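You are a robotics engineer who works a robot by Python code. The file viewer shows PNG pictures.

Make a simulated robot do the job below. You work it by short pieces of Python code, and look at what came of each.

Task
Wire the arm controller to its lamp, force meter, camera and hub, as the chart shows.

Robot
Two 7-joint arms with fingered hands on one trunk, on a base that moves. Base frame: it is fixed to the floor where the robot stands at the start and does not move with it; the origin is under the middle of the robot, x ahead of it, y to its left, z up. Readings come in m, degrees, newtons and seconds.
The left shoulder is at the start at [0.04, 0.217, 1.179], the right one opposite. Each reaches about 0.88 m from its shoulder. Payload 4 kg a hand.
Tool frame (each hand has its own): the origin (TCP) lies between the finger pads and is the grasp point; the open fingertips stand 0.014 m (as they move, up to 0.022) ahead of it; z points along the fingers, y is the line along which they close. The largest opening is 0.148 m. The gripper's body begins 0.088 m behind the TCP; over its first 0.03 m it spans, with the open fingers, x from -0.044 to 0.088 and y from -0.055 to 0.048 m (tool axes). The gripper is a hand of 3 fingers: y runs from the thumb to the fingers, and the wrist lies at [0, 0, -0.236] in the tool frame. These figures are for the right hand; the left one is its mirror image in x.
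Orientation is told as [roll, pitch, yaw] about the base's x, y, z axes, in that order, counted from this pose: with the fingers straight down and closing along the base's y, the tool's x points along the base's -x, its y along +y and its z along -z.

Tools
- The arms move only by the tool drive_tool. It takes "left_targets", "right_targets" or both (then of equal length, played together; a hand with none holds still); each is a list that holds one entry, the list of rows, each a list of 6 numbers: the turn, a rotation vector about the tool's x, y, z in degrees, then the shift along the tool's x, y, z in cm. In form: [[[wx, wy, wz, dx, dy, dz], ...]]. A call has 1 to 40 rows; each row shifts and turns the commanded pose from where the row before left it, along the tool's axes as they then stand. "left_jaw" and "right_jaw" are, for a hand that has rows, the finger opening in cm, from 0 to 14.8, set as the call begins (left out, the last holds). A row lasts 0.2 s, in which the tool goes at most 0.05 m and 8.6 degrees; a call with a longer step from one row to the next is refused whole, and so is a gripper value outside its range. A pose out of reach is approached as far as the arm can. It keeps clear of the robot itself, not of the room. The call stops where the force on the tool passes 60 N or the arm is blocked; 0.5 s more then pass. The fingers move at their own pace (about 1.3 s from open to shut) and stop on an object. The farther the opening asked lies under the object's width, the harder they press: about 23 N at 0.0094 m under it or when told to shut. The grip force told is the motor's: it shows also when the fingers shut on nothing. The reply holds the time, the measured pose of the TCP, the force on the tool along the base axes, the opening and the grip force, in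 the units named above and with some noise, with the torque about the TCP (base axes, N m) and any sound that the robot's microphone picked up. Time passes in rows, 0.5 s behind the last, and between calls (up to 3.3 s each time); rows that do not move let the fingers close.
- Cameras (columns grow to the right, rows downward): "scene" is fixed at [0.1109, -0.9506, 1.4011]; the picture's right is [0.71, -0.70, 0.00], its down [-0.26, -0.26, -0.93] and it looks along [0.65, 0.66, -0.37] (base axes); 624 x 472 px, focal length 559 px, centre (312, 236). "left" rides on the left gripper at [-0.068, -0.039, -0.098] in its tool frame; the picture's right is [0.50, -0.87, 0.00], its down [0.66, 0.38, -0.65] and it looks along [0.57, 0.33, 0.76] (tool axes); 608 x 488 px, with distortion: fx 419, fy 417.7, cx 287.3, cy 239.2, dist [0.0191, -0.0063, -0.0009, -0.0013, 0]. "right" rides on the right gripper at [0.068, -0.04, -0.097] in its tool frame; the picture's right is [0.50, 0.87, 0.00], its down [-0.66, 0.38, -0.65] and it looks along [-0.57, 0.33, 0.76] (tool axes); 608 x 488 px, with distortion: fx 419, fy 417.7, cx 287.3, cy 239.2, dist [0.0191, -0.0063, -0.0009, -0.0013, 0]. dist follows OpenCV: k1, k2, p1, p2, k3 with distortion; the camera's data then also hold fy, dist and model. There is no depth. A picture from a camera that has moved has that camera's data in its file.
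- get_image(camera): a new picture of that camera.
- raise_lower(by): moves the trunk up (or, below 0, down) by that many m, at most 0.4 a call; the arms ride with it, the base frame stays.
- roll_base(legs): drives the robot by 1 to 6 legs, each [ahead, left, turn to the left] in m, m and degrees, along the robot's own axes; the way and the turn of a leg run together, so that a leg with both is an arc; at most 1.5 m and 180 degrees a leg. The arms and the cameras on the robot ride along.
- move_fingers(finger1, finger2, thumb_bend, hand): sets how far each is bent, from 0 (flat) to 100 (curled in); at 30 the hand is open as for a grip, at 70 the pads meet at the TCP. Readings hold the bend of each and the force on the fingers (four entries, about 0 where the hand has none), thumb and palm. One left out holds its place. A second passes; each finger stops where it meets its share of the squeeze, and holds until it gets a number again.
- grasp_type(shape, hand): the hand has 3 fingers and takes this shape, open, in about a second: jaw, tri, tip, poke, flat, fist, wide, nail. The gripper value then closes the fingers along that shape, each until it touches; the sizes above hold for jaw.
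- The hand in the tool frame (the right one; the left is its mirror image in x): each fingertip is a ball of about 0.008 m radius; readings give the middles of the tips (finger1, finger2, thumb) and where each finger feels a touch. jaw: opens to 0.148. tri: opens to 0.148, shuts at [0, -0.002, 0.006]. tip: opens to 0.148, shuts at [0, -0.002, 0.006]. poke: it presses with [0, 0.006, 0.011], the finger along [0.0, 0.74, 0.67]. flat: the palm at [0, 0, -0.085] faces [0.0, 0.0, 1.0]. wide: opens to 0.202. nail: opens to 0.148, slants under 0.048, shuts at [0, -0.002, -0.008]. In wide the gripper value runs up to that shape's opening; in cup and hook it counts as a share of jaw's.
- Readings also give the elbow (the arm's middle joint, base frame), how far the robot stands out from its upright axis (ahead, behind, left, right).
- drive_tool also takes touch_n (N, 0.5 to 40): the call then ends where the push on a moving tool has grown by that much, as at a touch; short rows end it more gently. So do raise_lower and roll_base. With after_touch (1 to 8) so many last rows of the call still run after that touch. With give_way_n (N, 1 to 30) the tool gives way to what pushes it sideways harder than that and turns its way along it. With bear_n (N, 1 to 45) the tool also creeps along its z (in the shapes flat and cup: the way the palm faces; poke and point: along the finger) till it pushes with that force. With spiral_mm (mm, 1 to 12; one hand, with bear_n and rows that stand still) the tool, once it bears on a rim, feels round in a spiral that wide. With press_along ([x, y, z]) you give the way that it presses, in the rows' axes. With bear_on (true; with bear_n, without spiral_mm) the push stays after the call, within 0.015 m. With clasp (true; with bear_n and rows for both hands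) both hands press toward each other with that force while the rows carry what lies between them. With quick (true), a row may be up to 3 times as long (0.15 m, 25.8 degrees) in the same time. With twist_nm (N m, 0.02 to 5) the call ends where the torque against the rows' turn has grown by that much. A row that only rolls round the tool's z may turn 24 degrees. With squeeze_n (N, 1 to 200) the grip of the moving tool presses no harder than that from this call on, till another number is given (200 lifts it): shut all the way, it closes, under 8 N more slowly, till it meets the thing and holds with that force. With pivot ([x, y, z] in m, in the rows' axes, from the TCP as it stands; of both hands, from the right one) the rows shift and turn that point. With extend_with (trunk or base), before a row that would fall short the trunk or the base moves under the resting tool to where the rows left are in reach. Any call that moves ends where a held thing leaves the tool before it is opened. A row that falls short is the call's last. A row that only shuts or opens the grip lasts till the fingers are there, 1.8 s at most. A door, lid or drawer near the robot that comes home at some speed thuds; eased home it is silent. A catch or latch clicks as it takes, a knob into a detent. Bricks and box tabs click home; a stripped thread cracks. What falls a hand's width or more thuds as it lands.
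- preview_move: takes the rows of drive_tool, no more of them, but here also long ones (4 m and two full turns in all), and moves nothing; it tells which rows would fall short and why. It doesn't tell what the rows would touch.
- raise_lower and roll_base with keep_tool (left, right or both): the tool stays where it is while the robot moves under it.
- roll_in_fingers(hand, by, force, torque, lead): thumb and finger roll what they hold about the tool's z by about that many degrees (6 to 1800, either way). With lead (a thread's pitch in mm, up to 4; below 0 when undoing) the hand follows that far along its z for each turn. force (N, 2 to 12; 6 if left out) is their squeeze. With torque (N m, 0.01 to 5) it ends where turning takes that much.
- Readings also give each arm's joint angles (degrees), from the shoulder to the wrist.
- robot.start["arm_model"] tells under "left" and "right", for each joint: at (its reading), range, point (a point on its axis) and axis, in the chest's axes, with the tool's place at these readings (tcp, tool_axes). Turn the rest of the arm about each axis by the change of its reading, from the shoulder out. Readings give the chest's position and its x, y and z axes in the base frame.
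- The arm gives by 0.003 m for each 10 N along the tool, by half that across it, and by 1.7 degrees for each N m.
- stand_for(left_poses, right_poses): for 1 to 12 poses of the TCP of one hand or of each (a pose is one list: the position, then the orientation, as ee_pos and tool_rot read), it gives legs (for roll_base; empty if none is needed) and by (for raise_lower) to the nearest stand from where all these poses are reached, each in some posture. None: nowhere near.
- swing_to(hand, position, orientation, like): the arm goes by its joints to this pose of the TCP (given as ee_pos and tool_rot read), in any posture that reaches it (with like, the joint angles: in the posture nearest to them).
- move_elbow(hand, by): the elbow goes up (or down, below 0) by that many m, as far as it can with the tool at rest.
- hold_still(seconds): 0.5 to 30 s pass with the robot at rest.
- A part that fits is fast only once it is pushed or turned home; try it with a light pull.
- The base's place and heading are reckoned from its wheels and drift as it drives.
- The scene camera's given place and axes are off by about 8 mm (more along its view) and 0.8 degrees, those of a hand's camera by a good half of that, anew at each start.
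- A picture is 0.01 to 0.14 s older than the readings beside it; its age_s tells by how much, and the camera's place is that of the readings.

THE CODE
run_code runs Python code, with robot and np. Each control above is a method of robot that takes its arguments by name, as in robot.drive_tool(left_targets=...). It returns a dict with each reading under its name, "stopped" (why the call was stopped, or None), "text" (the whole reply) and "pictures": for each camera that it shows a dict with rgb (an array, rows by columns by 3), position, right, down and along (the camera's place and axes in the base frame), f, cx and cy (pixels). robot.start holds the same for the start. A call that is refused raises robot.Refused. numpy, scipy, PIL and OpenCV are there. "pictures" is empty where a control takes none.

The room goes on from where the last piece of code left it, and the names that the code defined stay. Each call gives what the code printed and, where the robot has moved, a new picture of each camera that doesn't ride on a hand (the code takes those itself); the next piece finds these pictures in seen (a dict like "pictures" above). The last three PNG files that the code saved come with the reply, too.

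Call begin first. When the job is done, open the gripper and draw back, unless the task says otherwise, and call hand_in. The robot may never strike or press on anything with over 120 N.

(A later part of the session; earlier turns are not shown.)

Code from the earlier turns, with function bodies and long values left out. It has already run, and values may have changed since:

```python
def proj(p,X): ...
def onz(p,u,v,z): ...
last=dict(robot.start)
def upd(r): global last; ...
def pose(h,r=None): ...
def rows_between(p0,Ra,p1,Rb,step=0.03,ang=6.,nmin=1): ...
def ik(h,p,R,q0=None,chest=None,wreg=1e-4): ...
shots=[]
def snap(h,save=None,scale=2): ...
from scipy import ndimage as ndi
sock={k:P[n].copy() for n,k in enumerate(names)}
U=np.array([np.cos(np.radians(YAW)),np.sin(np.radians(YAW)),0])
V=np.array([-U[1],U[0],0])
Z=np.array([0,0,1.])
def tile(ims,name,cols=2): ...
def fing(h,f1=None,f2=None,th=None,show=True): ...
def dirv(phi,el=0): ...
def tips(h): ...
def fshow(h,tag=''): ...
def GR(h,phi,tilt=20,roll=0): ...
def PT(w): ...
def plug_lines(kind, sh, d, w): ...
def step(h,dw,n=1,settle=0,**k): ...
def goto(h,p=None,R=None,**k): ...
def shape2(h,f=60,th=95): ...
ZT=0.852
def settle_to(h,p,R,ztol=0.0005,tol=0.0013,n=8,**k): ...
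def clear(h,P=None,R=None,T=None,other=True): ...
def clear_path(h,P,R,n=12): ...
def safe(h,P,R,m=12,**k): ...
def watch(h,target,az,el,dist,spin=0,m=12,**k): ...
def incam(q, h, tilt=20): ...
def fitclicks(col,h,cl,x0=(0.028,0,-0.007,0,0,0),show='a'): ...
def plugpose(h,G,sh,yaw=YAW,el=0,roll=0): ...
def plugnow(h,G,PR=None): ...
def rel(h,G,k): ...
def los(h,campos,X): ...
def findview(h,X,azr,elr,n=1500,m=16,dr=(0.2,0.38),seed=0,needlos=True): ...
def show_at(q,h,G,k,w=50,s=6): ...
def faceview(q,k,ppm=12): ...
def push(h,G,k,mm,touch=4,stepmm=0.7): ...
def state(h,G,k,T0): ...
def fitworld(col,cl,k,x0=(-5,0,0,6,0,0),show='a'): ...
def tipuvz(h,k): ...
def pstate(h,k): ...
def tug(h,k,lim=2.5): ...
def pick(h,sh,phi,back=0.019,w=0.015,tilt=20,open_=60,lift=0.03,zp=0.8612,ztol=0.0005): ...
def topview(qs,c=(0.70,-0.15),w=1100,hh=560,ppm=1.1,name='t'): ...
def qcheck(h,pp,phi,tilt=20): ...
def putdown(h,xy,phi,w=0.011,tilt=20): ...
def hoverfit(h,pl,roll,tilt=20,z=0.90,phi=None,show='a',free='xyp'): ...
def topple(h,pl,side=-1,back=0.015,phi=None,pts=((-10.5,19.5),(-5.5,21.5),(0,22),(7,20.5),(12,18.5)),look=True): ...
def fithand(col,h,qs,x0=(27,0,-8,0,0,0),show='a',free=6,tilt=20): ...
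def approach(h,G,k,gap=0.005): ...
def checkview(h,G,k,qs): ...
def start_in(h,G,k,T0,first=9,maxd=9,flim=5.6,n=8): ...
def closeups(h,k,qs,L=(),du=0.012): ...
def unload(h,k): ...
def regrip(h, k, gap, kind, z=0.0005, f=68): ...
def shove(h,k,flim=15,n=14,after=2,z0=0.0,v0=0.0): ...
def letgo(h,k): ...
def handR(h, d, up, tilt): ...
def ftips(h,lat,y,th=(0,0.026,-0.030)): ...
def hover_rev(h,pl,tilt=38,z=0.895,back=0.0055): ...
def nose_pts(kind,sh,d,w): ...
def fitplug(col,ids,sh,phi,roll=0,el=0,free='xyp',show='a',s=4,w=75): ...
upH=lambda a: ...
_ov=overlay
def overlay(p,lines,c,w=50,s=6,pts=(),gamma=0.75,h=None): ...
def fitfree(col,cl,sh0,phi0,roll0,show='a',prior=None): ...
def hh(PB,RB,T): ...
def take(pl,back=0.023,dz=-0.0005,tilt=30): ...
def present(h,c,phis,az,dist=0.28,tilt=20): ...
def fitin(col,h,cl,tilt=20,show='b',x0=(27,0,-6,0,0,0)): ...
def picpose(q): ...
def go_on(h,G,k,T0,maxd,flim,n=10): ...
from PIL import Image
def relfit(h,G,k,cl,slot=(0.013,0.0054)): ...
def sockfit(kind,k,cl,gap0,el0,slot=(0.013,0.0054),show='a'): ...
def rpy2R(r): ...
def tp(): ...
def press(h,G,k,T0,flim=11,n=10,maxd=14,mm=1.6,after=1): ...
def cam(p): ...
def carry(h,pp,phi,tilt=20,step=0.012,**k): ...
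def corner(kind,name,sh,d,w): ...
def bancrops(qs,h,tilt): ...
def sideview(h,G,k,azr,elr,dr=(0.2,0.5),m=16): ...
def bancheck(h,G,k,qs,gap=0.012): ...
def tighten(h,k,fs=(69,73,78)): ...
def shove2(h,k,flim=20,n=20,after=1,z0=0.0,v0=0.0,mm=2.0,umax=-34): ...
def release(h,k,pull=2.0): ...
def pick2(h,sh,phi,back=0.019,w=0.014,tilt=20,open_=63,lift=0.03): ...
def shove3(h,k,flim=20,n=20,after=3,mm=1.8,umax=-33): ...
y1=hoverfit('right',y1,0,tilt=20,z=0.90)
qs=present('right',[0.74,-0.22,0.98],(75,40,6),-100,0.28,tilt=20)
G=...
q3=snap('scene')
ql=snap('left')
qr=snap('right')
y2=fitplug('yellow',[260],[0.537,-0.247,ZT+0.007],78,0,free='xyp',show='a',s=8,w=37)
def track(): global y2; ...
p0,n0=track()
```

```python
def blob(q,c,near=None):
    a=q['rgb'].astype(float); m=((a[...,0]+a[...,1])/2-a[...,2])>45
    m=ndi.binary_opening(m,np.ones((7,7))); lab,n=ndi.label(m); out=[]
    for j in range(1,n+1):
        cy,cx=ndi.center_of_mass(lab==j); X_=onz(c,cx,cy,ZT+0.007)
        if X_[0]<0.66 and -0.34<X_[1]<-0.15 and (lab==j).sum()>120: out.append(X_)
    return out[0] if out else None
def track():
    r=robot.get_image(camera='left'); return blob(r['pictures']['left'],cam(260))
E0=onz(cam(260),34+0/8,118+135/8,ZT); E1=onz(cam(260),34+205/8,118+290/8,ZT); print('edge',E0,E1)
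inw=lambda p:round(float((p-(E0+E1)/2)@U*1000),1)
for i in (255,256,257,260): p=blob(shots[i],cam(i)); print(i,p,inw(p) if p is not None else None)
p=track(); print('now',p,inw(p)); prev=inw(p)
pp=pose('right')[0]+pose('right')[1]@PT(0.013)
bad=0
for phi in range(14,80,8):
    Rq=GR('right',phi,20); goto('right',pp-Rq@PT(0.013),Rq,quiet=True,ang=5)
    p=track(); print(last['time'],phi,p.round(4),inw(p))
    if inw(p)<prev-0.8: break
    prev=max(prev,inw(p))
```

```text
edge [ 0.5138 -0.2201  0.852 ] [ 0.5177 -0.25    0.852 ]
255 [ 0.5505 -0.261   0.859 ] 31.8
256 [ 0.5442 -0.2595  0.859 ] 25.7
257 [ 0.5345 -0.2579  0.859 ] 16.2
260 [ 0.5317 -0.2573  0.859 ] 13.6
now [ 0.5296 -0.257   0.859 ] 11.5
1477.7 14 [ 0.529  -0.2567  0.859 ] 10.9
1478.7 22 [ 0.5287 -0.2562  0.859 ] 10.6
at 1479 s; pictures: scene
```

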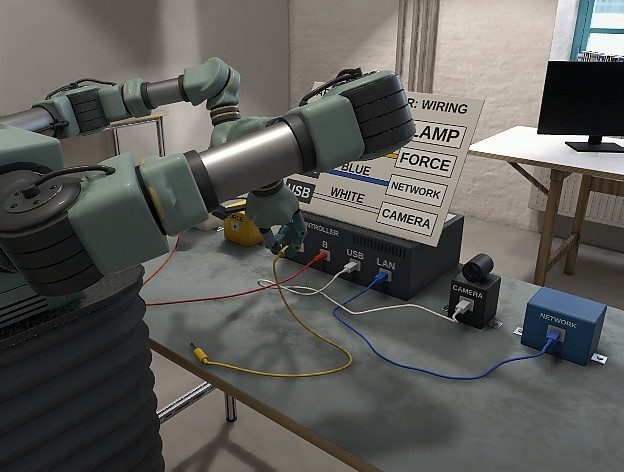

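```python
for phi in (35,48,61,75):
    Rq=GR('right',phi,20); goto('right',pp-Rq@PT(0.013),Rq,quiet=True,ang=7)
    p=track(); print(last['time'],phi,p.round(4),inw(p))
    if inw(p)<8.8: break
q=snap('left'); y2=fitplug('yellow',[q['id']],y2['sh']+(p-p0)*[1,1,0],78,0,free='xyp',show='a',s=8,w=37)
for phi,tilt in((-105,42),(-112,42)):
    Rl=GR('left',phi,tilt); Pl=y2['sh']-0.015*y2['d']+0.002*Z-Rl@PT(0.013)
    print(phi,clear('left',Pl,Rl),ik('left',Pl,Rl,wreg=3e-4)[0].round(),clear_path('left',Pl+[0.03,0.10,0.08],Rl))
    P,Rc=pose('left'); rows=rows_between(P,Rc,Pl+[0.03,0.10,0.08],Rl,0.05,12)+rows_between(Pl+[0.03,0.10,0.08],Rl,Pl+[0,0,0.03],Rl,0.03,8)+rows_between(Pl+[0,0,0.03],Rl,Pl,Rl,0.015,8)
    print(len(rows),robot.preview_move(left_targets=[rows])['text'][:600])
```

```text
1479.6 35 [ 0.5281 -0.2561  0.859 ] 10.1
1480.5 48 [ 0.5277 -0.256   0.859 ] 9.7
1481.4 61 [ 0.5277 -0.256   0.859 ] 9.7
1482.4 75 [ 0.5277 -0.2566  0.859 ] 9.6
shot 262 left
yellow sh [ 0.5333 -0.2365  0.859 ] phi,el,roll [78.7  0.   0. ] score -0.205
-105 {'table': -29, 'hand': 108, 'ctl': 267} [ 55.  20. -78. 119.  96. -76.  -0.] {'hand': 17, 'table': 19, 'ctl': 78}
12 every row is in reach
left fingertips at the last pose, as now bent (base frame): [[0.457, -0.256, 0.882], [0.594, -0.292, 0.883], [0.55, -0.186, 0.8]]
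-112 {'table': -29, 'hand': 89, 'ctl': 248} [ 60.  19. -83. 114. 103. -72. -11.] {'hand': 17, 'table': 19, 'ctl': 78}
12 every row is in reach
left fingertips at the last pose, as now bent (base frame): [[0.457, -0.247, 0.882], [0.588, -0.3, 0.883], [0.557, -0.189, 0.8]]
at 1482 s; pictures: scene, a.png
```

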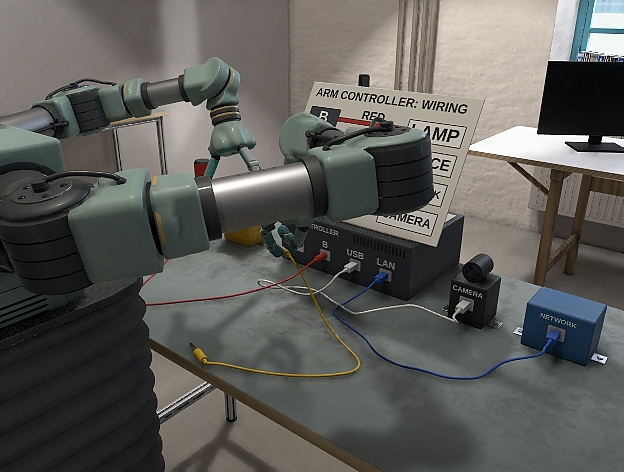

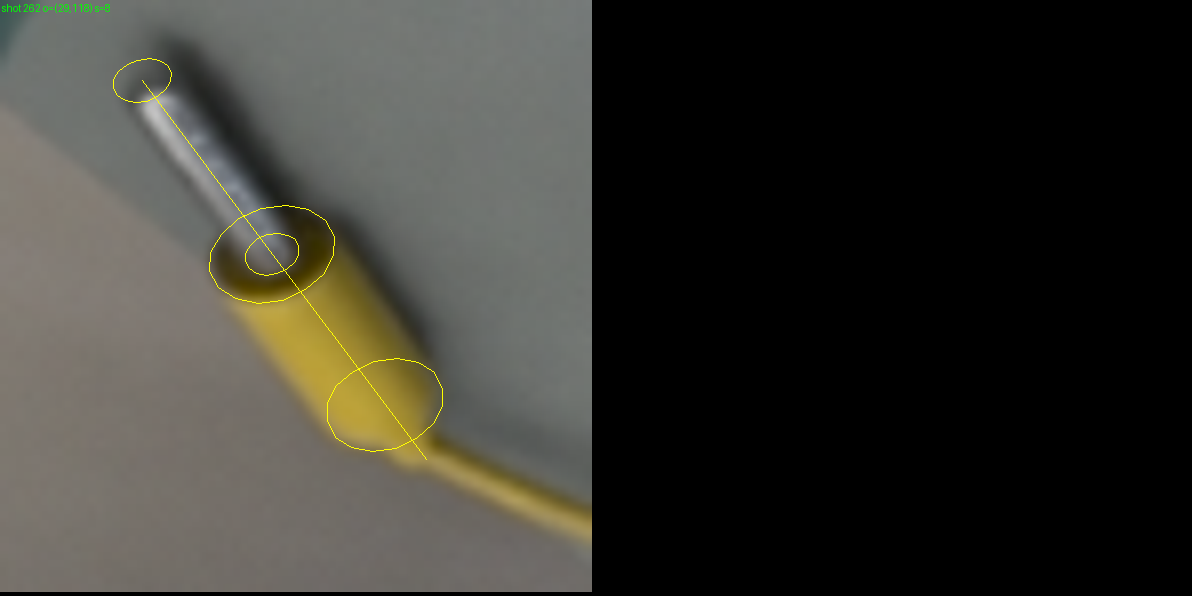

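```python
P,Rc=pose('left'); safe('left',P+[-0.05,0.05,0],Rc,step=0.025)
shape2('left',61)
Rl=GR('left',-106,38); cY=y2['sh']-0.016*y2['d']
safe('left',cY+[0.04,0.10,0.10]-Rl@PT(0.013),Rl,step=0.025)
safe('left',cY+[0.002,0.005,0.038]-Rl@PT(0.013),Rl,step=0.015,settle=1); upd(robot.hold_still(seconds=0.5)); print(last['left_joint angles'],clear('left'))
q=snap('left'); y2=fitplug('yellow',[q['id']],y2['sh'],78,0,free='xyp',show='a',s=4,w=75)
Image.fromarray(q['rgb']).resize((1216,976),Image.LANCZOS).save('b.png')
```

```text
left at [ 0.7246 -0.0227  1.0426] [12.5, 20.7, 112.4] err mm [-0.3  0.8  0.8] deg 0.4 F [0.8, 0.2, 0.7] stop None
left 1486.4 [61.0, 61.0, 97.0] [[-21.8, 12.8, 5.7], [21.4, 12.0, 6.1], [0.0, 24.8, -34.8]] [0.0, 0.0, 0.1, 0.0, 0.0, 0.0]
left at [ 0.573  -0.1423  0.959 ] [38.3, 0.1, 164.0] err mm [-0.  -0.   0.4] deg 0.32 F [-0.3, 0.4, 0.2] stop None
left at [ 0.5357 -0.2364  0.8964] [37.9, -0.3, 163.8] err mm [ 0.7  0.9 -0.2] deg 0.37 F [-0.1, -0.6, 0.3] stop None
[78.6, 19.2, -97.2, 121.7, 97.5, -57.4, 3.8] {'table': 39, 'hand': 100, 'ctl': 282}
shot 263 left
yellow sh [ 0.5335 -0.2343  0.859 ] phi,el,roll [79.5  0.   0. ] score -0.153
at 1492 s; pictures: scene, a.png, b.png
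```

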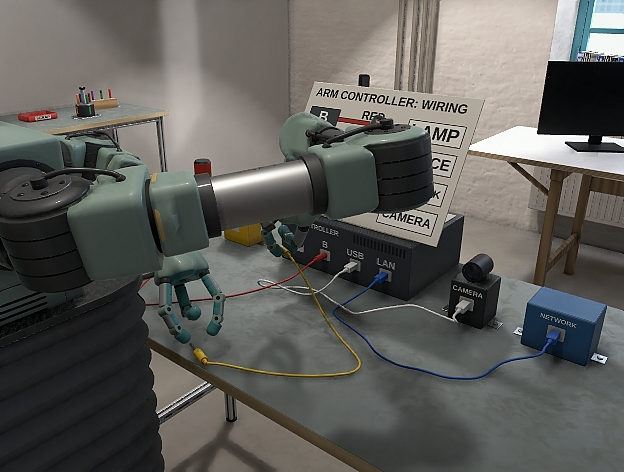

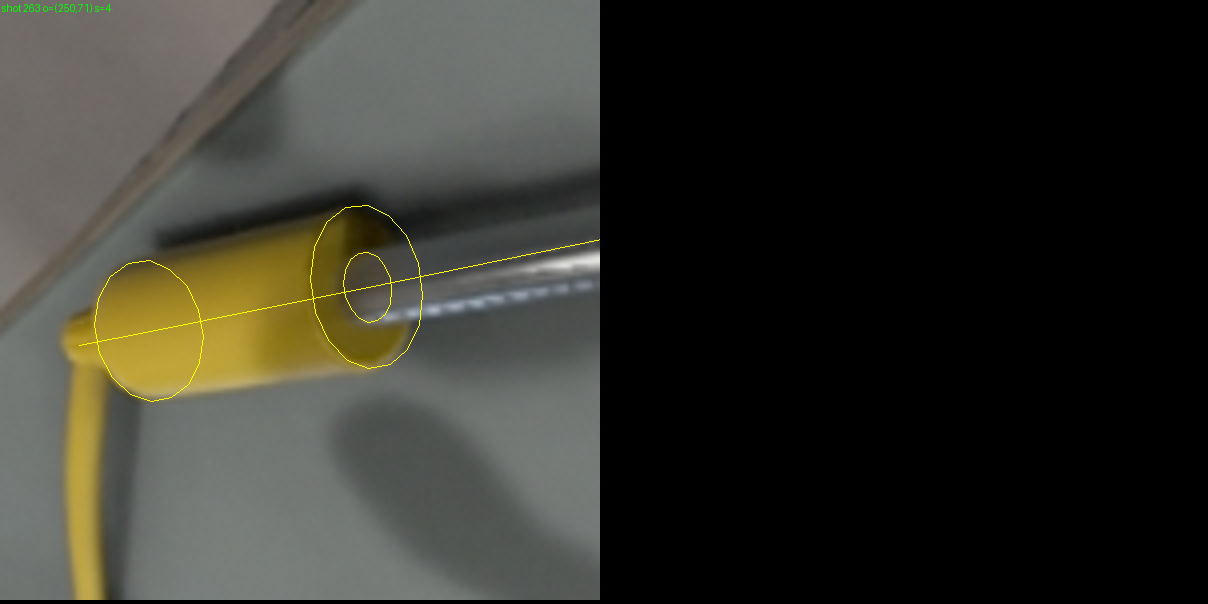

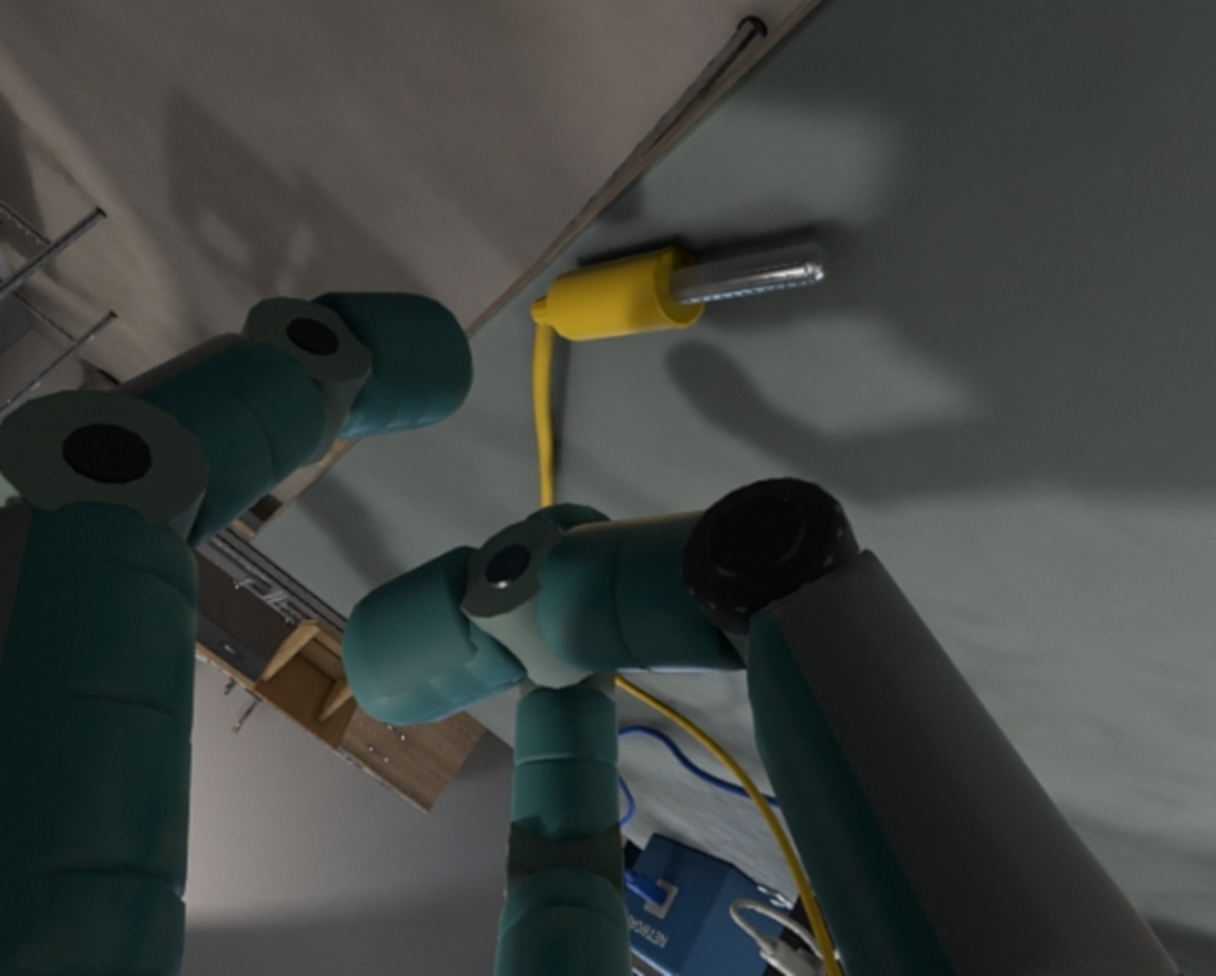

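```python
Rl=GR('left',-103,36); inn=dirv(-11)
cY=y2['sh']-0.0155*y2['d']+0.0015*inn; off=Rl@np.array([0,0.0078,0.006])
goto('left',np.r_[cY[:2],0.88]-off,Rl,step=0.006,quiet=True)
settle_to('left',np.r_[cY[:2],0.874]-off,Rl,ztol=0.0012,tol=0.001)
t_=tips('left')[:2]-y2['sh']; print((np.c_[t_@y2['d'],t_@inn,t_[:,2]]*1000).round(1))
goto('left',np.r_[cY[:2],0.863]-off,Rl,step=0.003,quiet=True)
settle_to('left',np.r_[cY[:2],0.8605]-off,Rl,ztol=0.0008,tol=0.0013)
t_=tips('left')[:2]-y2['sh']; print((np.c_[t_@y2['d'],t_@inn,t_[:,2]]*1000).round(1))
step('left',0.002*inn,n=2)
fing('left',65,65); r=fing('left',74,74); print(r['left_touch'],tips('left')[:2])
q=snap('left','a')
```

```text
settled 1 [-0.4  0.1 -0.1] [0.4, -0.7, 0.7]
[[-18.4 -20.6  18.1]
 [-19.8  22.5  17.3]]
settled 3 [ 0.8  0.5 -0.1] [-0.1, -0.1, -0.3]
[[-17.6 -19.6   4.8]
 [-19.3  23.6   3.8]]
left bend [65.0, 65.0, 95.0] tips [[-15.0, 9.3, 5.9], [15.1, 7.9, 5.6], [-0.7, 25.7, -30.1]] ff [0.0, 0.1, 0.0, 0.0, 0.0, 0.0] grip 0.2 F [-0.1, 0.4, 0.0] 
left bend [68.0, 68.0, 97.0] tips [[-12.2, 4.1, 5.9], [10.5, 3.5, 4.5], [-0.7, 25.7, -30.1]] ff [7.8, 8.7, 0.0, 0.1, 0.0, 0.1] grip 8.5 F [0.0, -0.7, 3.7] 
[[-0.0067, 0.0025, 0.0069], [0.007, 0.0022, 0.0067], None] [[ 0.5224 -0.2436  0.8602]
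 [ 0.5448 -0.2476  0.8609]]
shot 264 left
at 1500 s; pictures: scene, a.png
```

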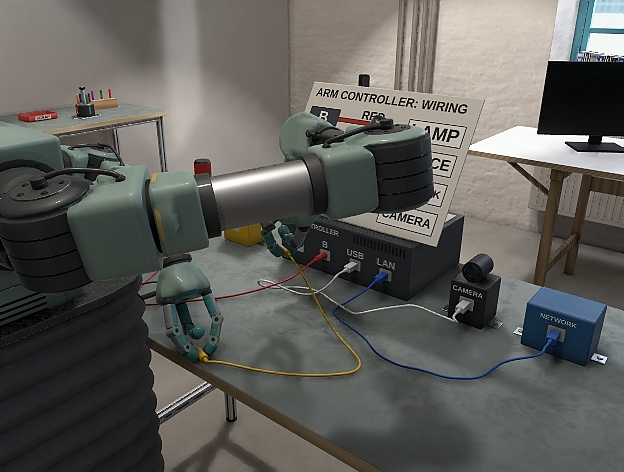

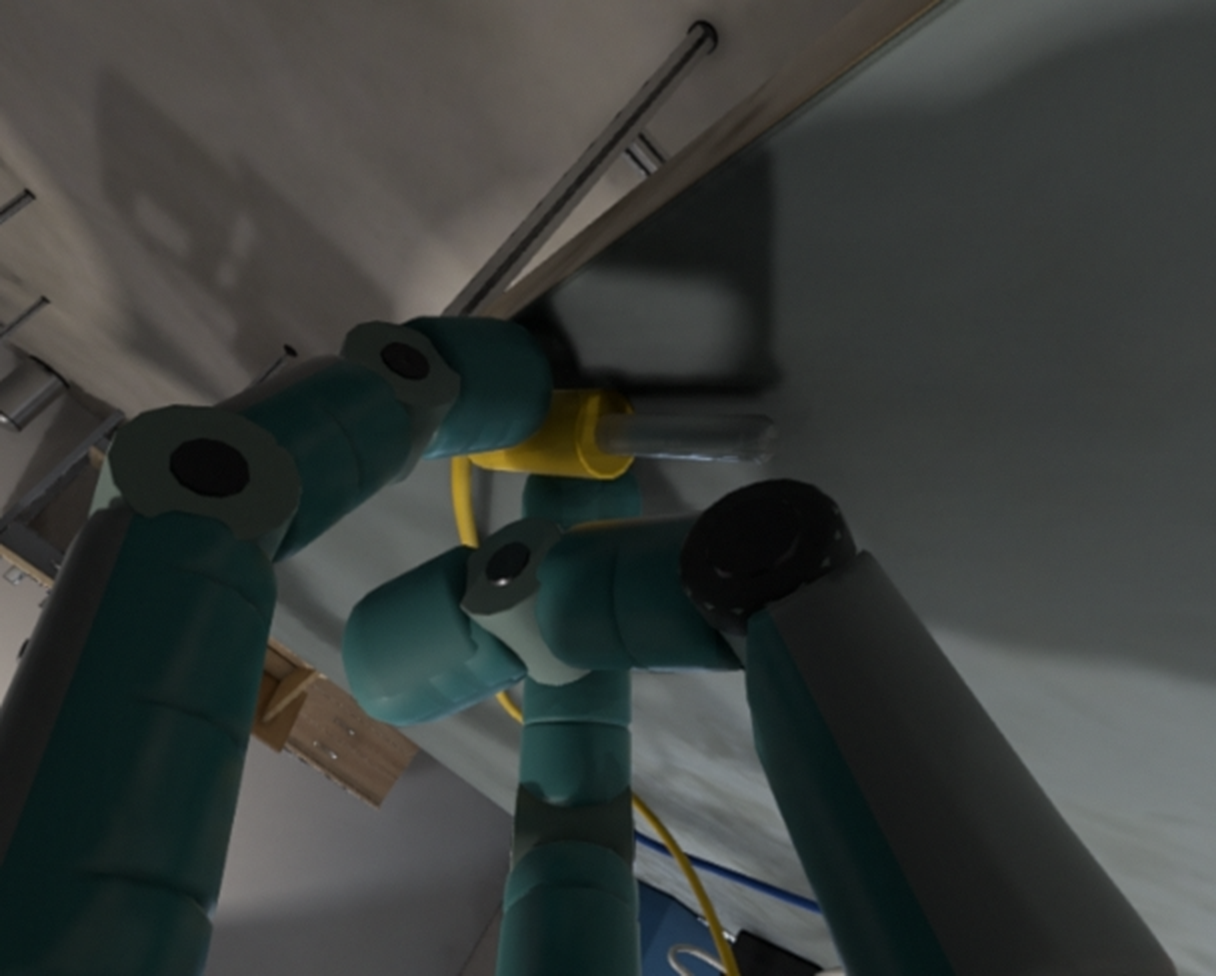

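```python
P,Rc=pose('left'); goto('left',P+[0.004,0,0.025],Rc,step=0.004); fshow('left')
safe('left',np.array([0.57,-0.13,0.95]),Rc,step=0.012)
safe('left',np.array([0.62,0.05,0.96]),Rc,step=0.012); fshow('left'); print(last['left_joint angles'])
carry('right',[0.76,-0.19,0.98],6,20)
q=snap('right'); 
T0=np.array(last['right_fingertips'])[:2]
tile([_ov(incam(q,'right',20),plug_lines('ban',G['sh'],G['d'],G['w']),G['sh'],100,4),_ov(incam(shots[258],'right',20),plug_lines('ban',G['sh'],G['d'],G['w']),G['sh'],100,4)],'a')
```

```text
left at [ 0.5406 -0.2389  0.8875] [36.3, -0.3, 166.8] err mm [ 0.8  0.9 -0. ] deg 0.14 F [-0.3, 0.0, 0.4] stop None
 1501.8 [68.0, 69.0, 99.0] [[-10.9, 2.8, 6.3], [10.9, 1.7, 4.8], [-0.7, 25.7, -30.1]] [7.3, 7.3, 0.0, 0.0, 0.0, 0.0]
left at [ 0.5684 -0.1318  0.9477] [36.3, -0.3, 166.8] err mm [-1.6 -1.8 -2.3] deg 0.14 F [-0.6, 0.1, -1.3] stop None
left at [0.6202 0.0518 0.9605] [36.3, -0.3, 166.8] err mm [0.2 1.8 0.5] deg 0.14 F [0.0, 0.8, -0.1] stop None
 1509.5 [68.0, 69.0, 99.0] [[-10.9, 2.8, 6.3], [10.9, 1.7, 4.8], [-0.7, 25.7, -30.1]] [7.2, 7.2, 0.0, 0.0, 0.1, 0.0]
[85.6, 57.1, -89.8, 109.3, 142.2, -82.0, -40.5]
right at [ 0.7514 -0.1909  0.9824] [19.8, -0.3, -84.1] err mm [ 1.3  0.1 -0.4] deg 0.37 F [0.6, -0.7, 0.5] stop None
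   q [113.4, 22.2, -116.8, 111.8, 104.7, -77.2, 112.4] ff [6.3, 6.1]
shot 265 right
at 1515 s; pictures: scene, a.png
```

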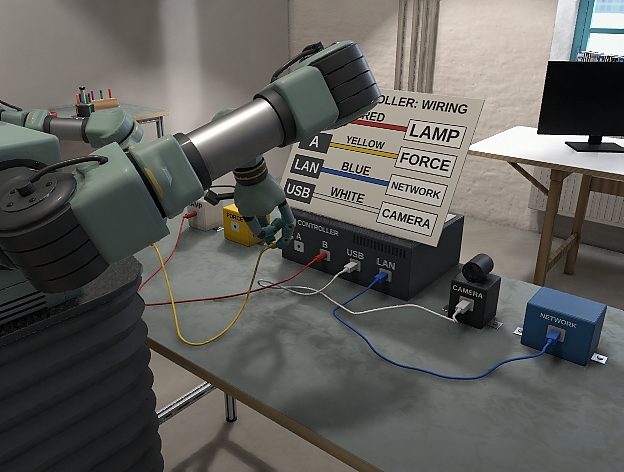

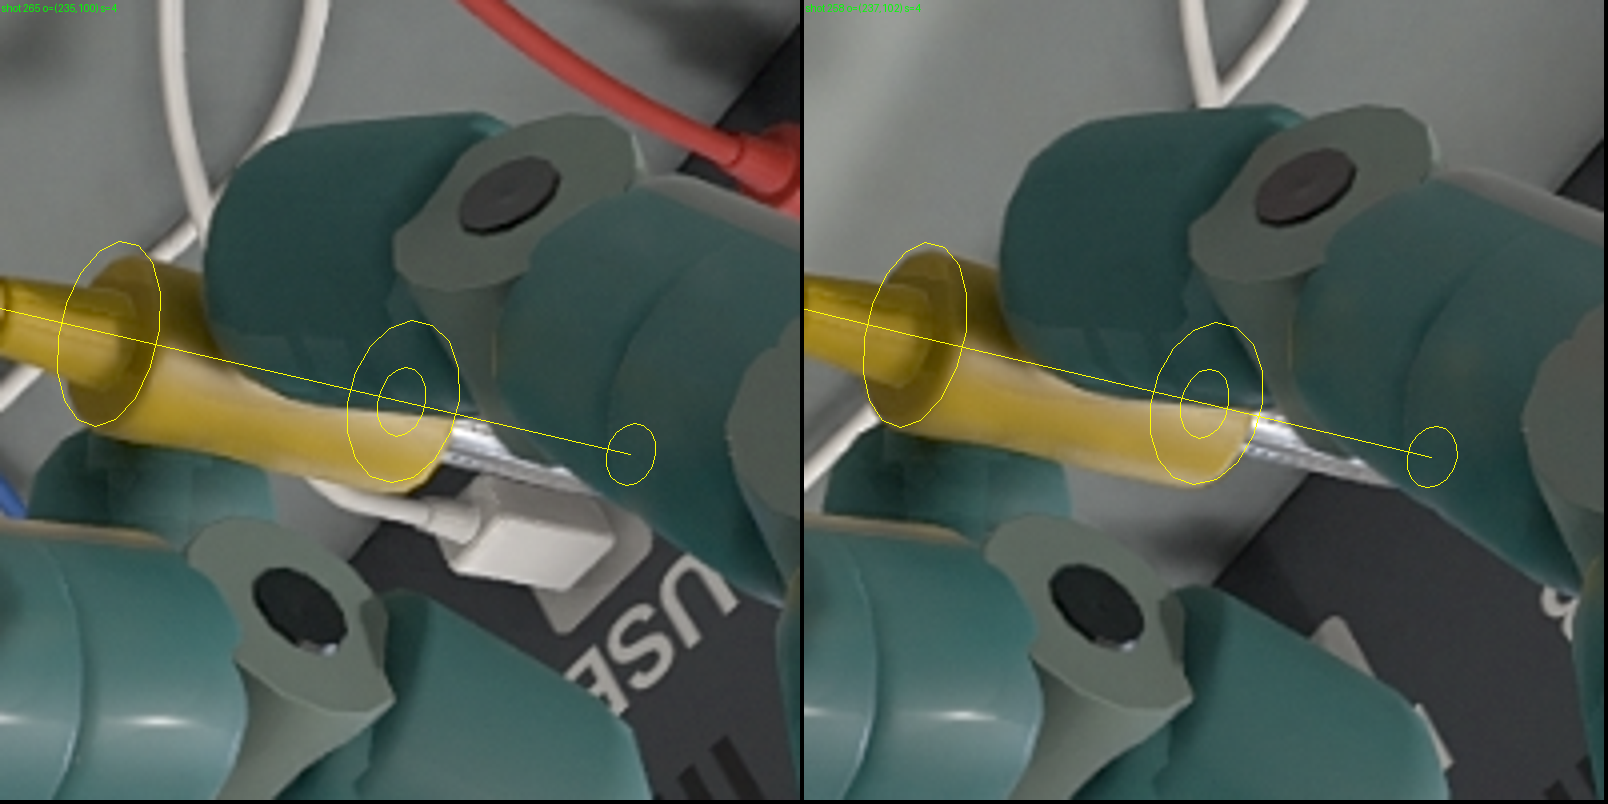

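```python
sock['A']=sock['A']+0.0007*V
P_,R_=plugpose('right',G,np.array([0.82,-0.105,0.965])); safe('right',P_,R_,step=0.012)
approach('right',G,'A',gap=0.006); fshow('right'); upd(robot.hold_still(seconds=0.5)); print(clear('right'))
qs=[snap('right'),snap('left')]
sh_,d_,w_=plugnow('right',G,qs[0]['tcp'])
tile([overlay(qs[0],plug_lines('ban',sh_,d_,w_),sock['A']-0.015*U,100,4,pts=[sock['A']],gamma=0.6),Image.fromarray(qs[1]['rgb'])],'a'); print(proj(cam(qs[1]),sock['A']))
```

```text
right at [ 0.7963 -0.1084  0.9713] [22.4, 0.0, -83.4] err mm [0.4 0.4 0.8] deg 0.74 F [-0.1, 0.0, -0.4] stop None
right at [ 0.8031 -0.108   0.9355] [21.7, 0.0, -83.8] err mm [-2.1 -0.8 -0.2] deg 0.22 F [-0.2, 0.0, -0.8] stop None
right at [ 0.8362 -0.1033  0.9004] [21.3, -0.1, -83.3] err mm [ 1.1  0.7 -0.3] deg 0.48 F [-0.1, 0.3, -0.3] stop None
settled 2 [ 0.   0.5 -0.5] [-0.6, -0.4, -0.5]
rel [-5.9  0.4 -0.5] [97.3, 7.0, -114.7, 78.2, 99.7, -72.2, 97.2]
 1522.0 [68.0, 69.0, 98.0] [[12.1, 3.8, 5.1], [-11.0, 3.3, 5.0], [-0.6, 26.3, -30.2]] [6.3, 5.9, 0.0, 0.0, 0.0, 0.1]
{'table': 35, 'ctl': 39, 'chart': 71}
shot 266 right
shot 267 left
[433.0192 402.1149]
at 1522 s; pictures: scene, a.png
```

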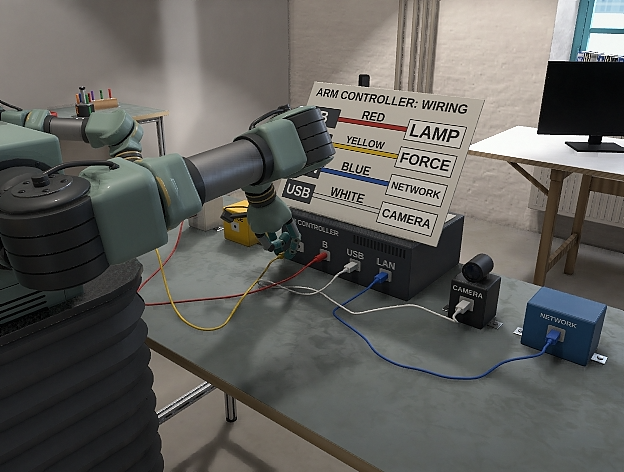

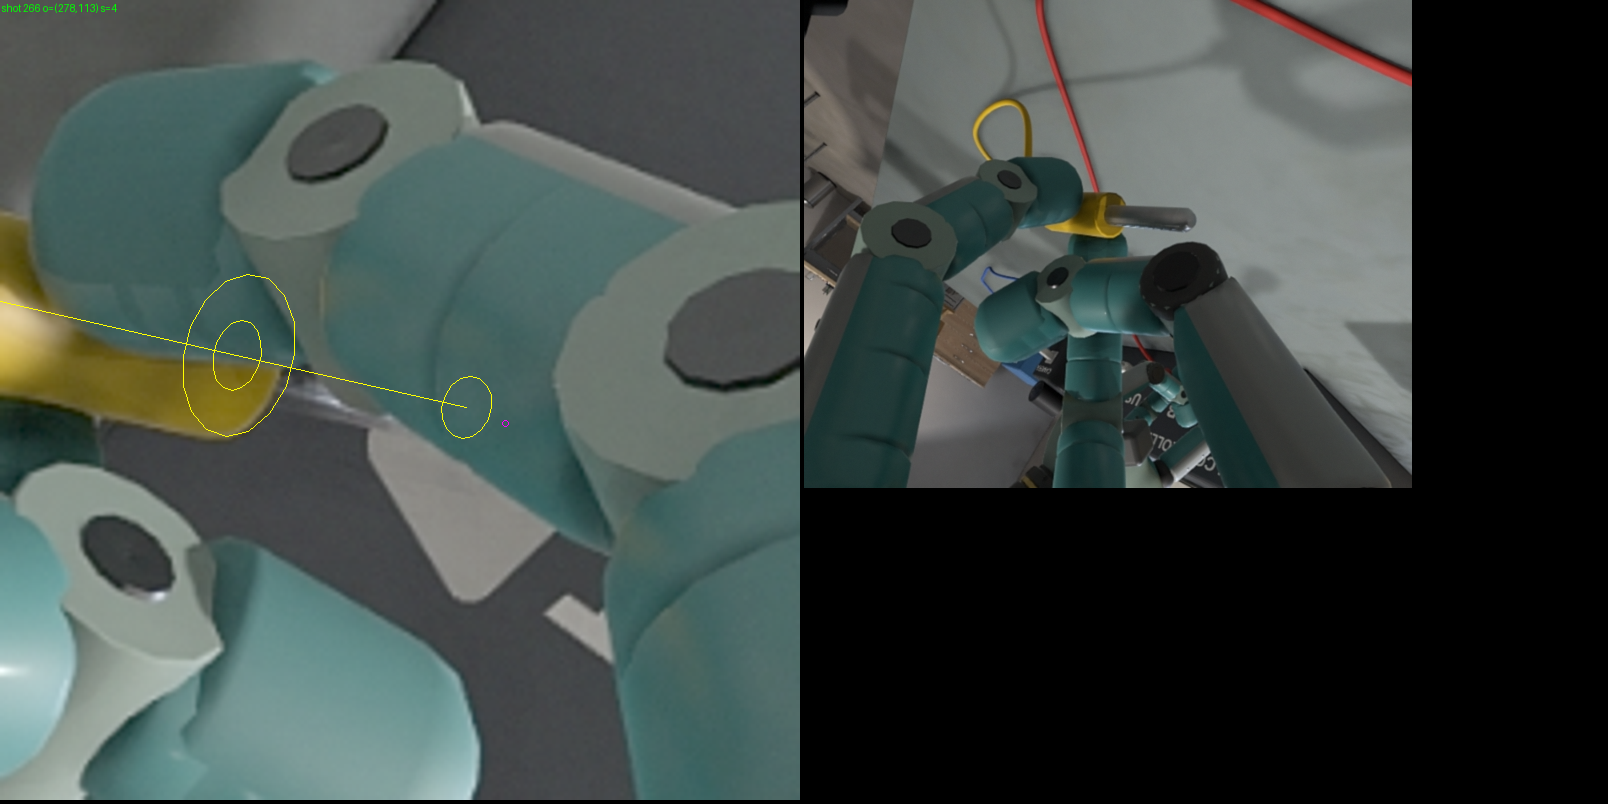

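```python
step('right',-0.0004*V+0.0007*Z,n=1)
push('right',G,'A',19,touch=3,stepmm=0.9)
t,F=state('right',G,'A',T0)
if t[0]>6: go_on('right',G,'A',T0,maxd=16,flim=4.8,n=8)
q=snap('right'); tile([overlay(q,[],sock['A']-0.015*U,100,4,pts=[sock['A']],gamma=0.6)],'a',1)
```

```text
push [ 8.5 -0.9  0. ] F uvz [-1.4 -0.1  0.5] ["stopped in row 20 (right hand): the force on the tool changed by as much as was asked; the commanded pose now lies on the row's line, as far along as the tool got"]
 1527.7 [68.0, 69.0, 99.0] [[13.9, 2.4, 4.6], [-11.8, 1.7, 4.8], [-0.5, 25.2, -29.9]] [7.2, 6.4, 0.0, 0.1, 0.0, 0.0]
[[0.0074, 0.0019, 0.0073], [-0.0046, 0.0019, 0.0067], None]
tip [ 6.9 -0.5 -0.1] defl [-1.5  0.5 -0.2] F [-1.3  0.6  0.3] ff [7.2, 6.2, 0.0] []
tip [ 6.9 -0.5 -0.1] defl [-1.5  0.5 -0.2] F [-1.2  0.5  1.1] ff [7.3, 6.3, 0.1] []
tip [ 7.5 -0.1  0.2] defl [-1.5  0.5 -0.2] F [-2.8  0.2  0.8] ff [6.9, 6.3, 0.0] []
tip [ 9.  -1.5  1.4] defl [-2.2  0.3 -0.3] F [-4.3  0.2  1. ] ff [7.1, 6.7, 0.0] []
tip [ 9.5 -1.2  0.9] defl [-3.   0.6  0.2] F [-5.2  0.4  1.2] ff [7.2, 6.7, 0.1] []
shot 268 right
at 1533 s; pictures: scene, a.png
```

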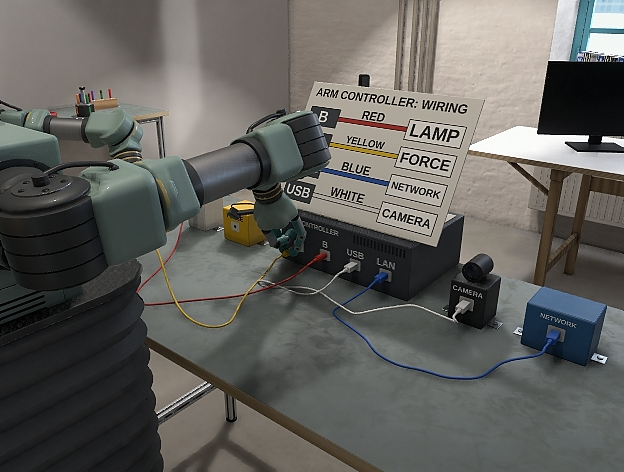

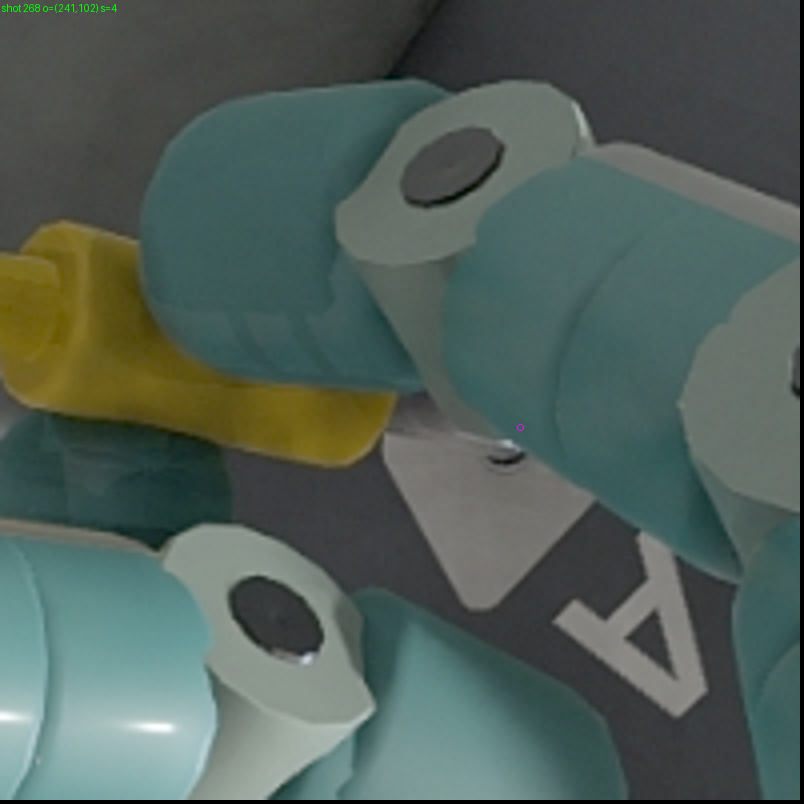

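```python
fing('right',79,79)
press('right',G,'A',T0,flim=8.3,n=9,maxd=14.5)
q=snap('right'); tile([overlay(q,[],sock['A']-0.015*U,100,4,pts=[sock['A']],gamma=0.6)],'a',1)
```

```text
right bend [70.0, 71.0, 96.0] tips [[12.3, -0.5, 4.2], [-9.8, -0.3, 2.9], [0.6, 24.6, -33.8]] ff [10.3, 9.7, 0.0, 0.1, 0.1, 0.0] grip 10.0 F [-4.0, 1.0, 1.1] 
tip [9.5 1.4 1.2] defl [-4.2  0.7 -0.1] F [-2.8  0.5  1.2] ff [10.3, 9.7, 0.0] []
tip [9.7 1.1 2.4] defl [-4.6  0.2 -0.2] F [-3.3  0.5  1. ] ff [10.0, 9.7, 0.0] []
tip [10.1 -0.1  2.5] defl [-4.8  0.1  0.3] F [-5.   0.5  1.2] ff [10.2, 9.7, 0.1] []
tip [10.8  0.1  1.3] defl [-6.1  0.4  0.3] F [-6.5  0.6  1.3] ff [10.5, 9.9, 0.1] []
tip [12.9 -0.7  3.1] defl [-6.5 -0.3 -0.1] F [-6.2  0.1  0.6] ff [10.8, 10.3, 0.0] []
tip [12.5  0.7  1.9] defl [-6.5 -0.3 -0.1] F [-4.8 -0.2  1. ] ff [10.6, 10.4, 0.0] []
tip [15.2  0.8  3.1] defl [-6.5 -0.3 -0.1] F [-4.8  0.4  1.1] ff [10.8, 10.3, 0.1] []
snapped None [[0.0071, -0.0024, 0.0056], [-0.0057, -0.0018, 0.0074], None] {'ctl': 12, 'table': 39, 'chart': 45}
shot 269 right
at 1543 s; pictures: scene, a.png
```

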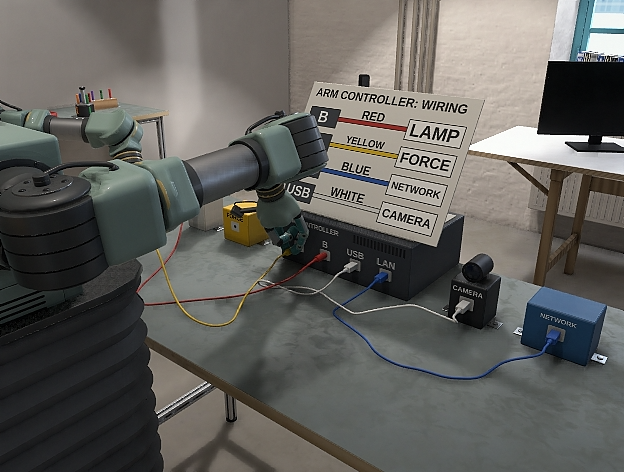

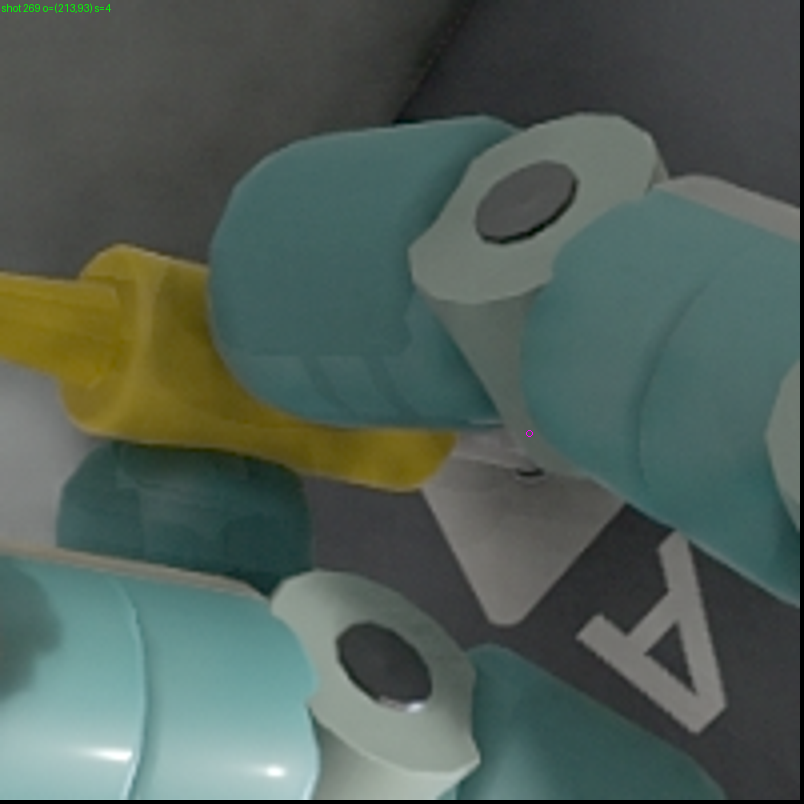

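```python
for i in range(6):
    step('right',-U*0.002,n=2); F=pstate('right','A')
    if F[0]>0.3: break
regrip('right','A',0.0145,'ban',z=0.0008)
upd(robot.hold_still(seconds=0.5)); print(tipuvz('right','A'),clear('right'))
q=snap('right'); shp=sock['A']-0.015*U
tile([overlay(q,plug_lines('ban',shp,U,V),shp-0.012*U,100,4,pts=[sock['A']],gamma=0.6)],'a',1)
```

```text
tips uvz [-33.1  -0.6   5. ] F [-2.   0.8  0.6] ff [11.1, 10.5, 0.0] bend [70.0, 71.0, 98.0] [[11.2, -2.1, 2.3], [-9.8, -1.7, 2.9]] thumb None []
tips uvz [-33.9  -0.3   4.8] F [-0.   0.8 -0.1] ff [10.4, 10.4, 0.1] bend [70.0, 70.0, 98.0] [[10.1, -1.6, 3.9], [-10.9, 0.7, 2.9]] thumb None []
tips uvz [-33.4  -0.4   5.5] F [1.5 0.4 0.5] ff [10.3, 10.0, 0.1] bend [70.0, 70.0, 96.0] [[11.0, 0.7, 3.6], [-10.4, 1.0, 4.0]] thumb None []
right bend [62.0, 62.0, 94.0] tips [[18.4, 11.6, 5.5], [-18.8, 11.2, 5.0], [-0.3, 24.4, -29.9]] ff [0.0, 0.1, 0.0, 0.0, 0.0, 0.0] grip 0.0 F [0.2, -0.2, 0.4] 
settled 2 [-0.4 -0.4 -0.7] [-0.5, -0.3, -0.1]
[-49.7  -0.5   3.1] {'ctl': 36, 'table': 37, 'chart': 70}
shot 270 right
at 1553 s; pictures: scene, a.png
```

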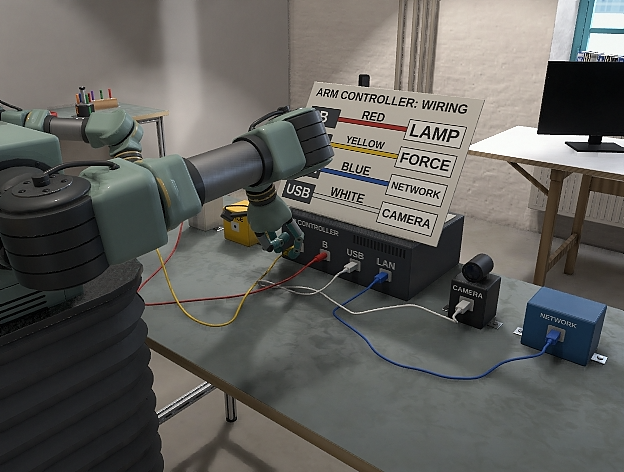

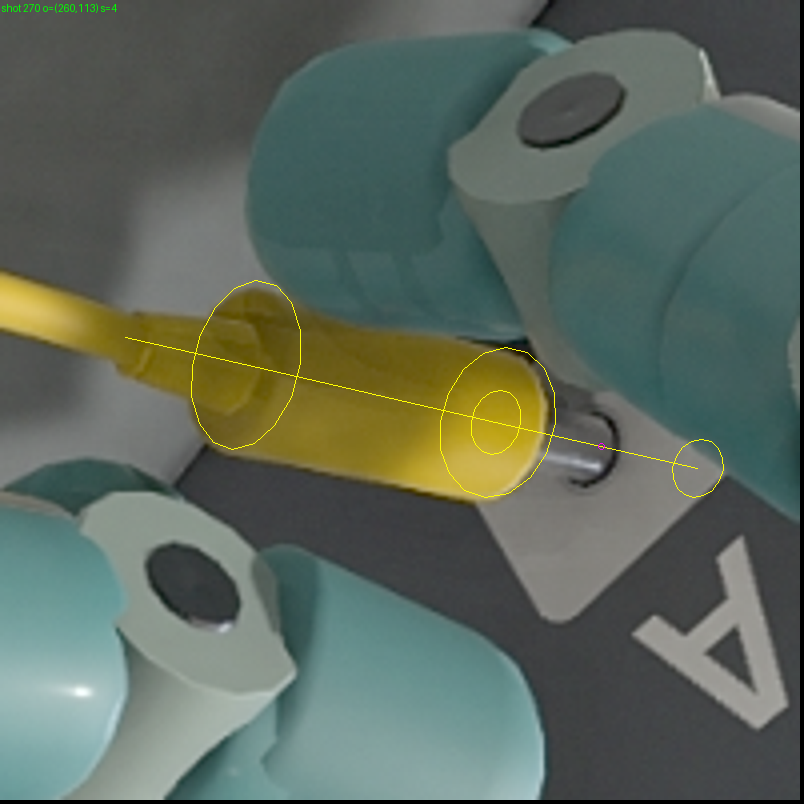

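```python
tighten('right','A',fs=(69,73,78))
sn=shove3('right','A',flim=18,n=24,after=3,mm=2.0,umax=-33)
q=snap('right')
tile([overlay(q,plug_lines('ban',sock['A'],U,V),sock['A']-0.015*U,100,4,gamma=0.6)],'a',1); print(clear('right'))
```

```text
tips uvz [-55.2  -0.2   0.1] F [ 1.5 -0.2  0.5] ff [2.6, 2.7, 0.0] bend [69.0, 69.0, 97.0] [[9.0, 5.0, 5.9], [-8.8, 4.6, 5.9]] thumb None []
tips uvz [-54.9  -0.2   0.9] F [ 0.5 -0.1 -0.1] ff [2.7, 2.8, 0.0] bend [69.0, 69.0, 96.0] [[9.0, 5.0, 5.9], [-8.8, 4.6, 5.9]] thumb None []
tips uvz [-55.5   1.4   0.8] F [ 2.3 -0.7  0.3] ff [6.8, 5.9, 0.0] bend [69.0, 71.0, 98.0] [[9.5, 3.3, 5.3], [-7.2, 3.0, 4.3]] thumb None []
tips uvz [-54.9   1.    0.1] F [-0.4 -0.1  0.4] ff [7.0, 6.3, 0.1] bend [70.0, 71.0, 97.0] [[9.7, 2.2, 5.0], [-6.5, 2.0, 4.4]] thumb None []
tips uvz [-57.    1.4   1.3] F [2.8 0.1 0. ] ff [6.4, 6.1, 0.0] bend [70.0, 71.0, 98.0] [[9.6, 0.9, 3.8], [-6.3, 0.9, 3.3]] thumb None []
tips uvz [-54.9  -0.4   1.2] F [0.2 0.  0.1] ff [6.5, 6.2, 0.0] bend [70.0, 71.0, 97.0] [[8.5, 0.0, 3.9], [-6.3, 0.9, 3.3]] thumb None []
tips uvz [-54.9  -0.8   0.9] F [0.4 0.3 0.1] ff [6.6, 6.2, 0.0] bend [70.0, 71.0, 98.0] [[8.5, 0.0, 3.9], [-7.0, 0.5, 3.9]] thumb None []
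tips uvz [-54.1   1.4   1.5] F [-1.8  0.  -0. ] ff [6.8, 6.7, 0.0] bend [71.0, 72.0, 98.0] [[9.2, -0.5, 4.1], [-6.3, -0.6, 2.5]] thumb None []
tips uvz [-54.9   1.3   0.8] F [-3.3 -0.1 -0.1] ff [7.1, 6.8, 0.0] bend [71.0, 72.0, 97.0] [[9.3, -1.6, 3.0], [-7.0, -1.8, 2.3]] thumb None []
tips uvz [-53.5   1.9   2.1] F [-3.1  0.1 -0.1] ff [7.1, 6.8, 0.1] bend [71.0, 72.0, 98.0] [[9.3, -1.6, 3.0], [-7.0, -1.8, 2.3]] thumb None []
tips uvz [-53.2   0.3   2.3] F [-4.8 -0.2 -0. ] ff [7.2, 7.1, 0.0] bend [71.0, 72.0, 97.0] [[8.4, -3.2, 3.4], [-7.2, -2.7, 1.7]] thumb None []
tips uvz [-51.8   1.    2.3] F [-6.  -0.1  0.1] ff [7.6, 7.2, 0.0] bend [72.0, 72.0, 98.0] [[8.4, -3.2, 3.4], [-7.2, -2.7, 1.7]] thumb None []
tips uvz [-50.3   0.1   3. ] F [-7.4 -0.8  0.4] ff [7.8, 8.1, 0.0] bend [72.0, 72.0, 97.0] [[8.8, -3.6, 1.6], [-8.0, -3.4, 1.5]] thumb None []
tips uvz [-49.6   1.9   1. ] F [-8.2  0.1  0.1] ff [8.2, 7.9, 0.0] bend [72.0, 73.0, 98.0] [[8.8, -4.4, 2.2], [-6.3, -4.9, 2.1]] thumb None []
tips uvz [-50.3   0.9   1.5] F [-9.8  0.1  0.6] ff [8.6, 8.3, 0.0] bend [72.0, 73.0, 98.0] [[8.8, -5.7, 1.9], [-7.5, -6.7, 0.7]] thumb None []
tips uvz [-48.8   1.2   1.8] F [-9.6 -0.4  1.2] ff [8.6, 8.7, 0.0] bend [73.0, 73.0, 96.0] [[8.1, -6.3, 1.4], [-6.8, -7.2, 1.5]] thumb None []
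tips uvz [-47.    0.8   2.1] F [-10.5  -0.6   2.2] ff [9.4, 10.3, 0.0] bend [73.0, 73.0, 98.0] [[7.1, -6.4, 1.5], [-6.8, -7.2, 1.5]] thumb None []
tips uvz [-47.8   0.3   4.1] F [-11.9  -0.7   1.8] ff [10.0, 11.0, 0.1] bend [73.0, 74.0, 98.0] [[7.6, -7.2, -0.7], [-8.1, -8.1, -1.0]] thumb None []
tips uvz [-44.6  -0.1   5.1] F [-10.1   0.2   1.2] ff [9.8, 10.6, 0.0] bend [73.0, 74.0, 96.0] [[7.6, -7.2, -0.7], [-8.1, -8.1, -1.0]] thumb None []
tips uvz [-41.7   0.    4.4] F [-8.9  0.   0.4] ff [9.7, 10.6, 0.0] bend [73.0, 74.0, 98.0] [[7.6, -7.2, -0.7], [-6.8, -6.8, 0.7]] thumb None []
tips uvz [-38.4   1.4   4.5] F [-8.9  0.6  0.2] ff [9.8, 10.6, 0.0] bend [73.0, 74.0, 97.0] [[7.6, -7.2, -0.7], [-6.8, -6.8, 0.7]] thumb None []
['heard: snap']
tips uvz [-38.3   1.6   5.3] F [-9.   0.6  0.3] ff [9.9, 10.7, 0.0] bend [73.0, 74.0, 98.0] [[7.6, -7.2, -0.7], [-6.8, -6.8, 0.7]] thumb None []
tips uvz [-38.1   0.4   5.7] F [-11.6  -0.    0.4] ff [11.0, 11.7, 0.1] bend [73.0, 74.0, 97.0] [[7.6, -7.2, -0.7], [-7.2, -8.1, 0.0]] thumb None []
tips uvz [-36.5   0.7   4.6] F [-14.3  -0.4   0.5] ff [12.1, 13.0, 0.0] bend [74.0, 74.0, 98.0] [[7.1, -8.0, -0.6], [-7.2, -8.1, 0.0]] thumb None []
tips uvz [-36.5   2.2   4.2] F [-16.1  -0.9   1.8] ff [13.3, 14.3, 0.0] bend [74.0, 74.0, 97.0] [[7.4, -8.6, -0.1], [-6.0, -9.4, 0.1]] thumb None []
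snapped 14
shot 271 right
{'ctl': 6, 'table': 38, 'chart': 41}
at 1590 s; pictures: scene, a.png
```

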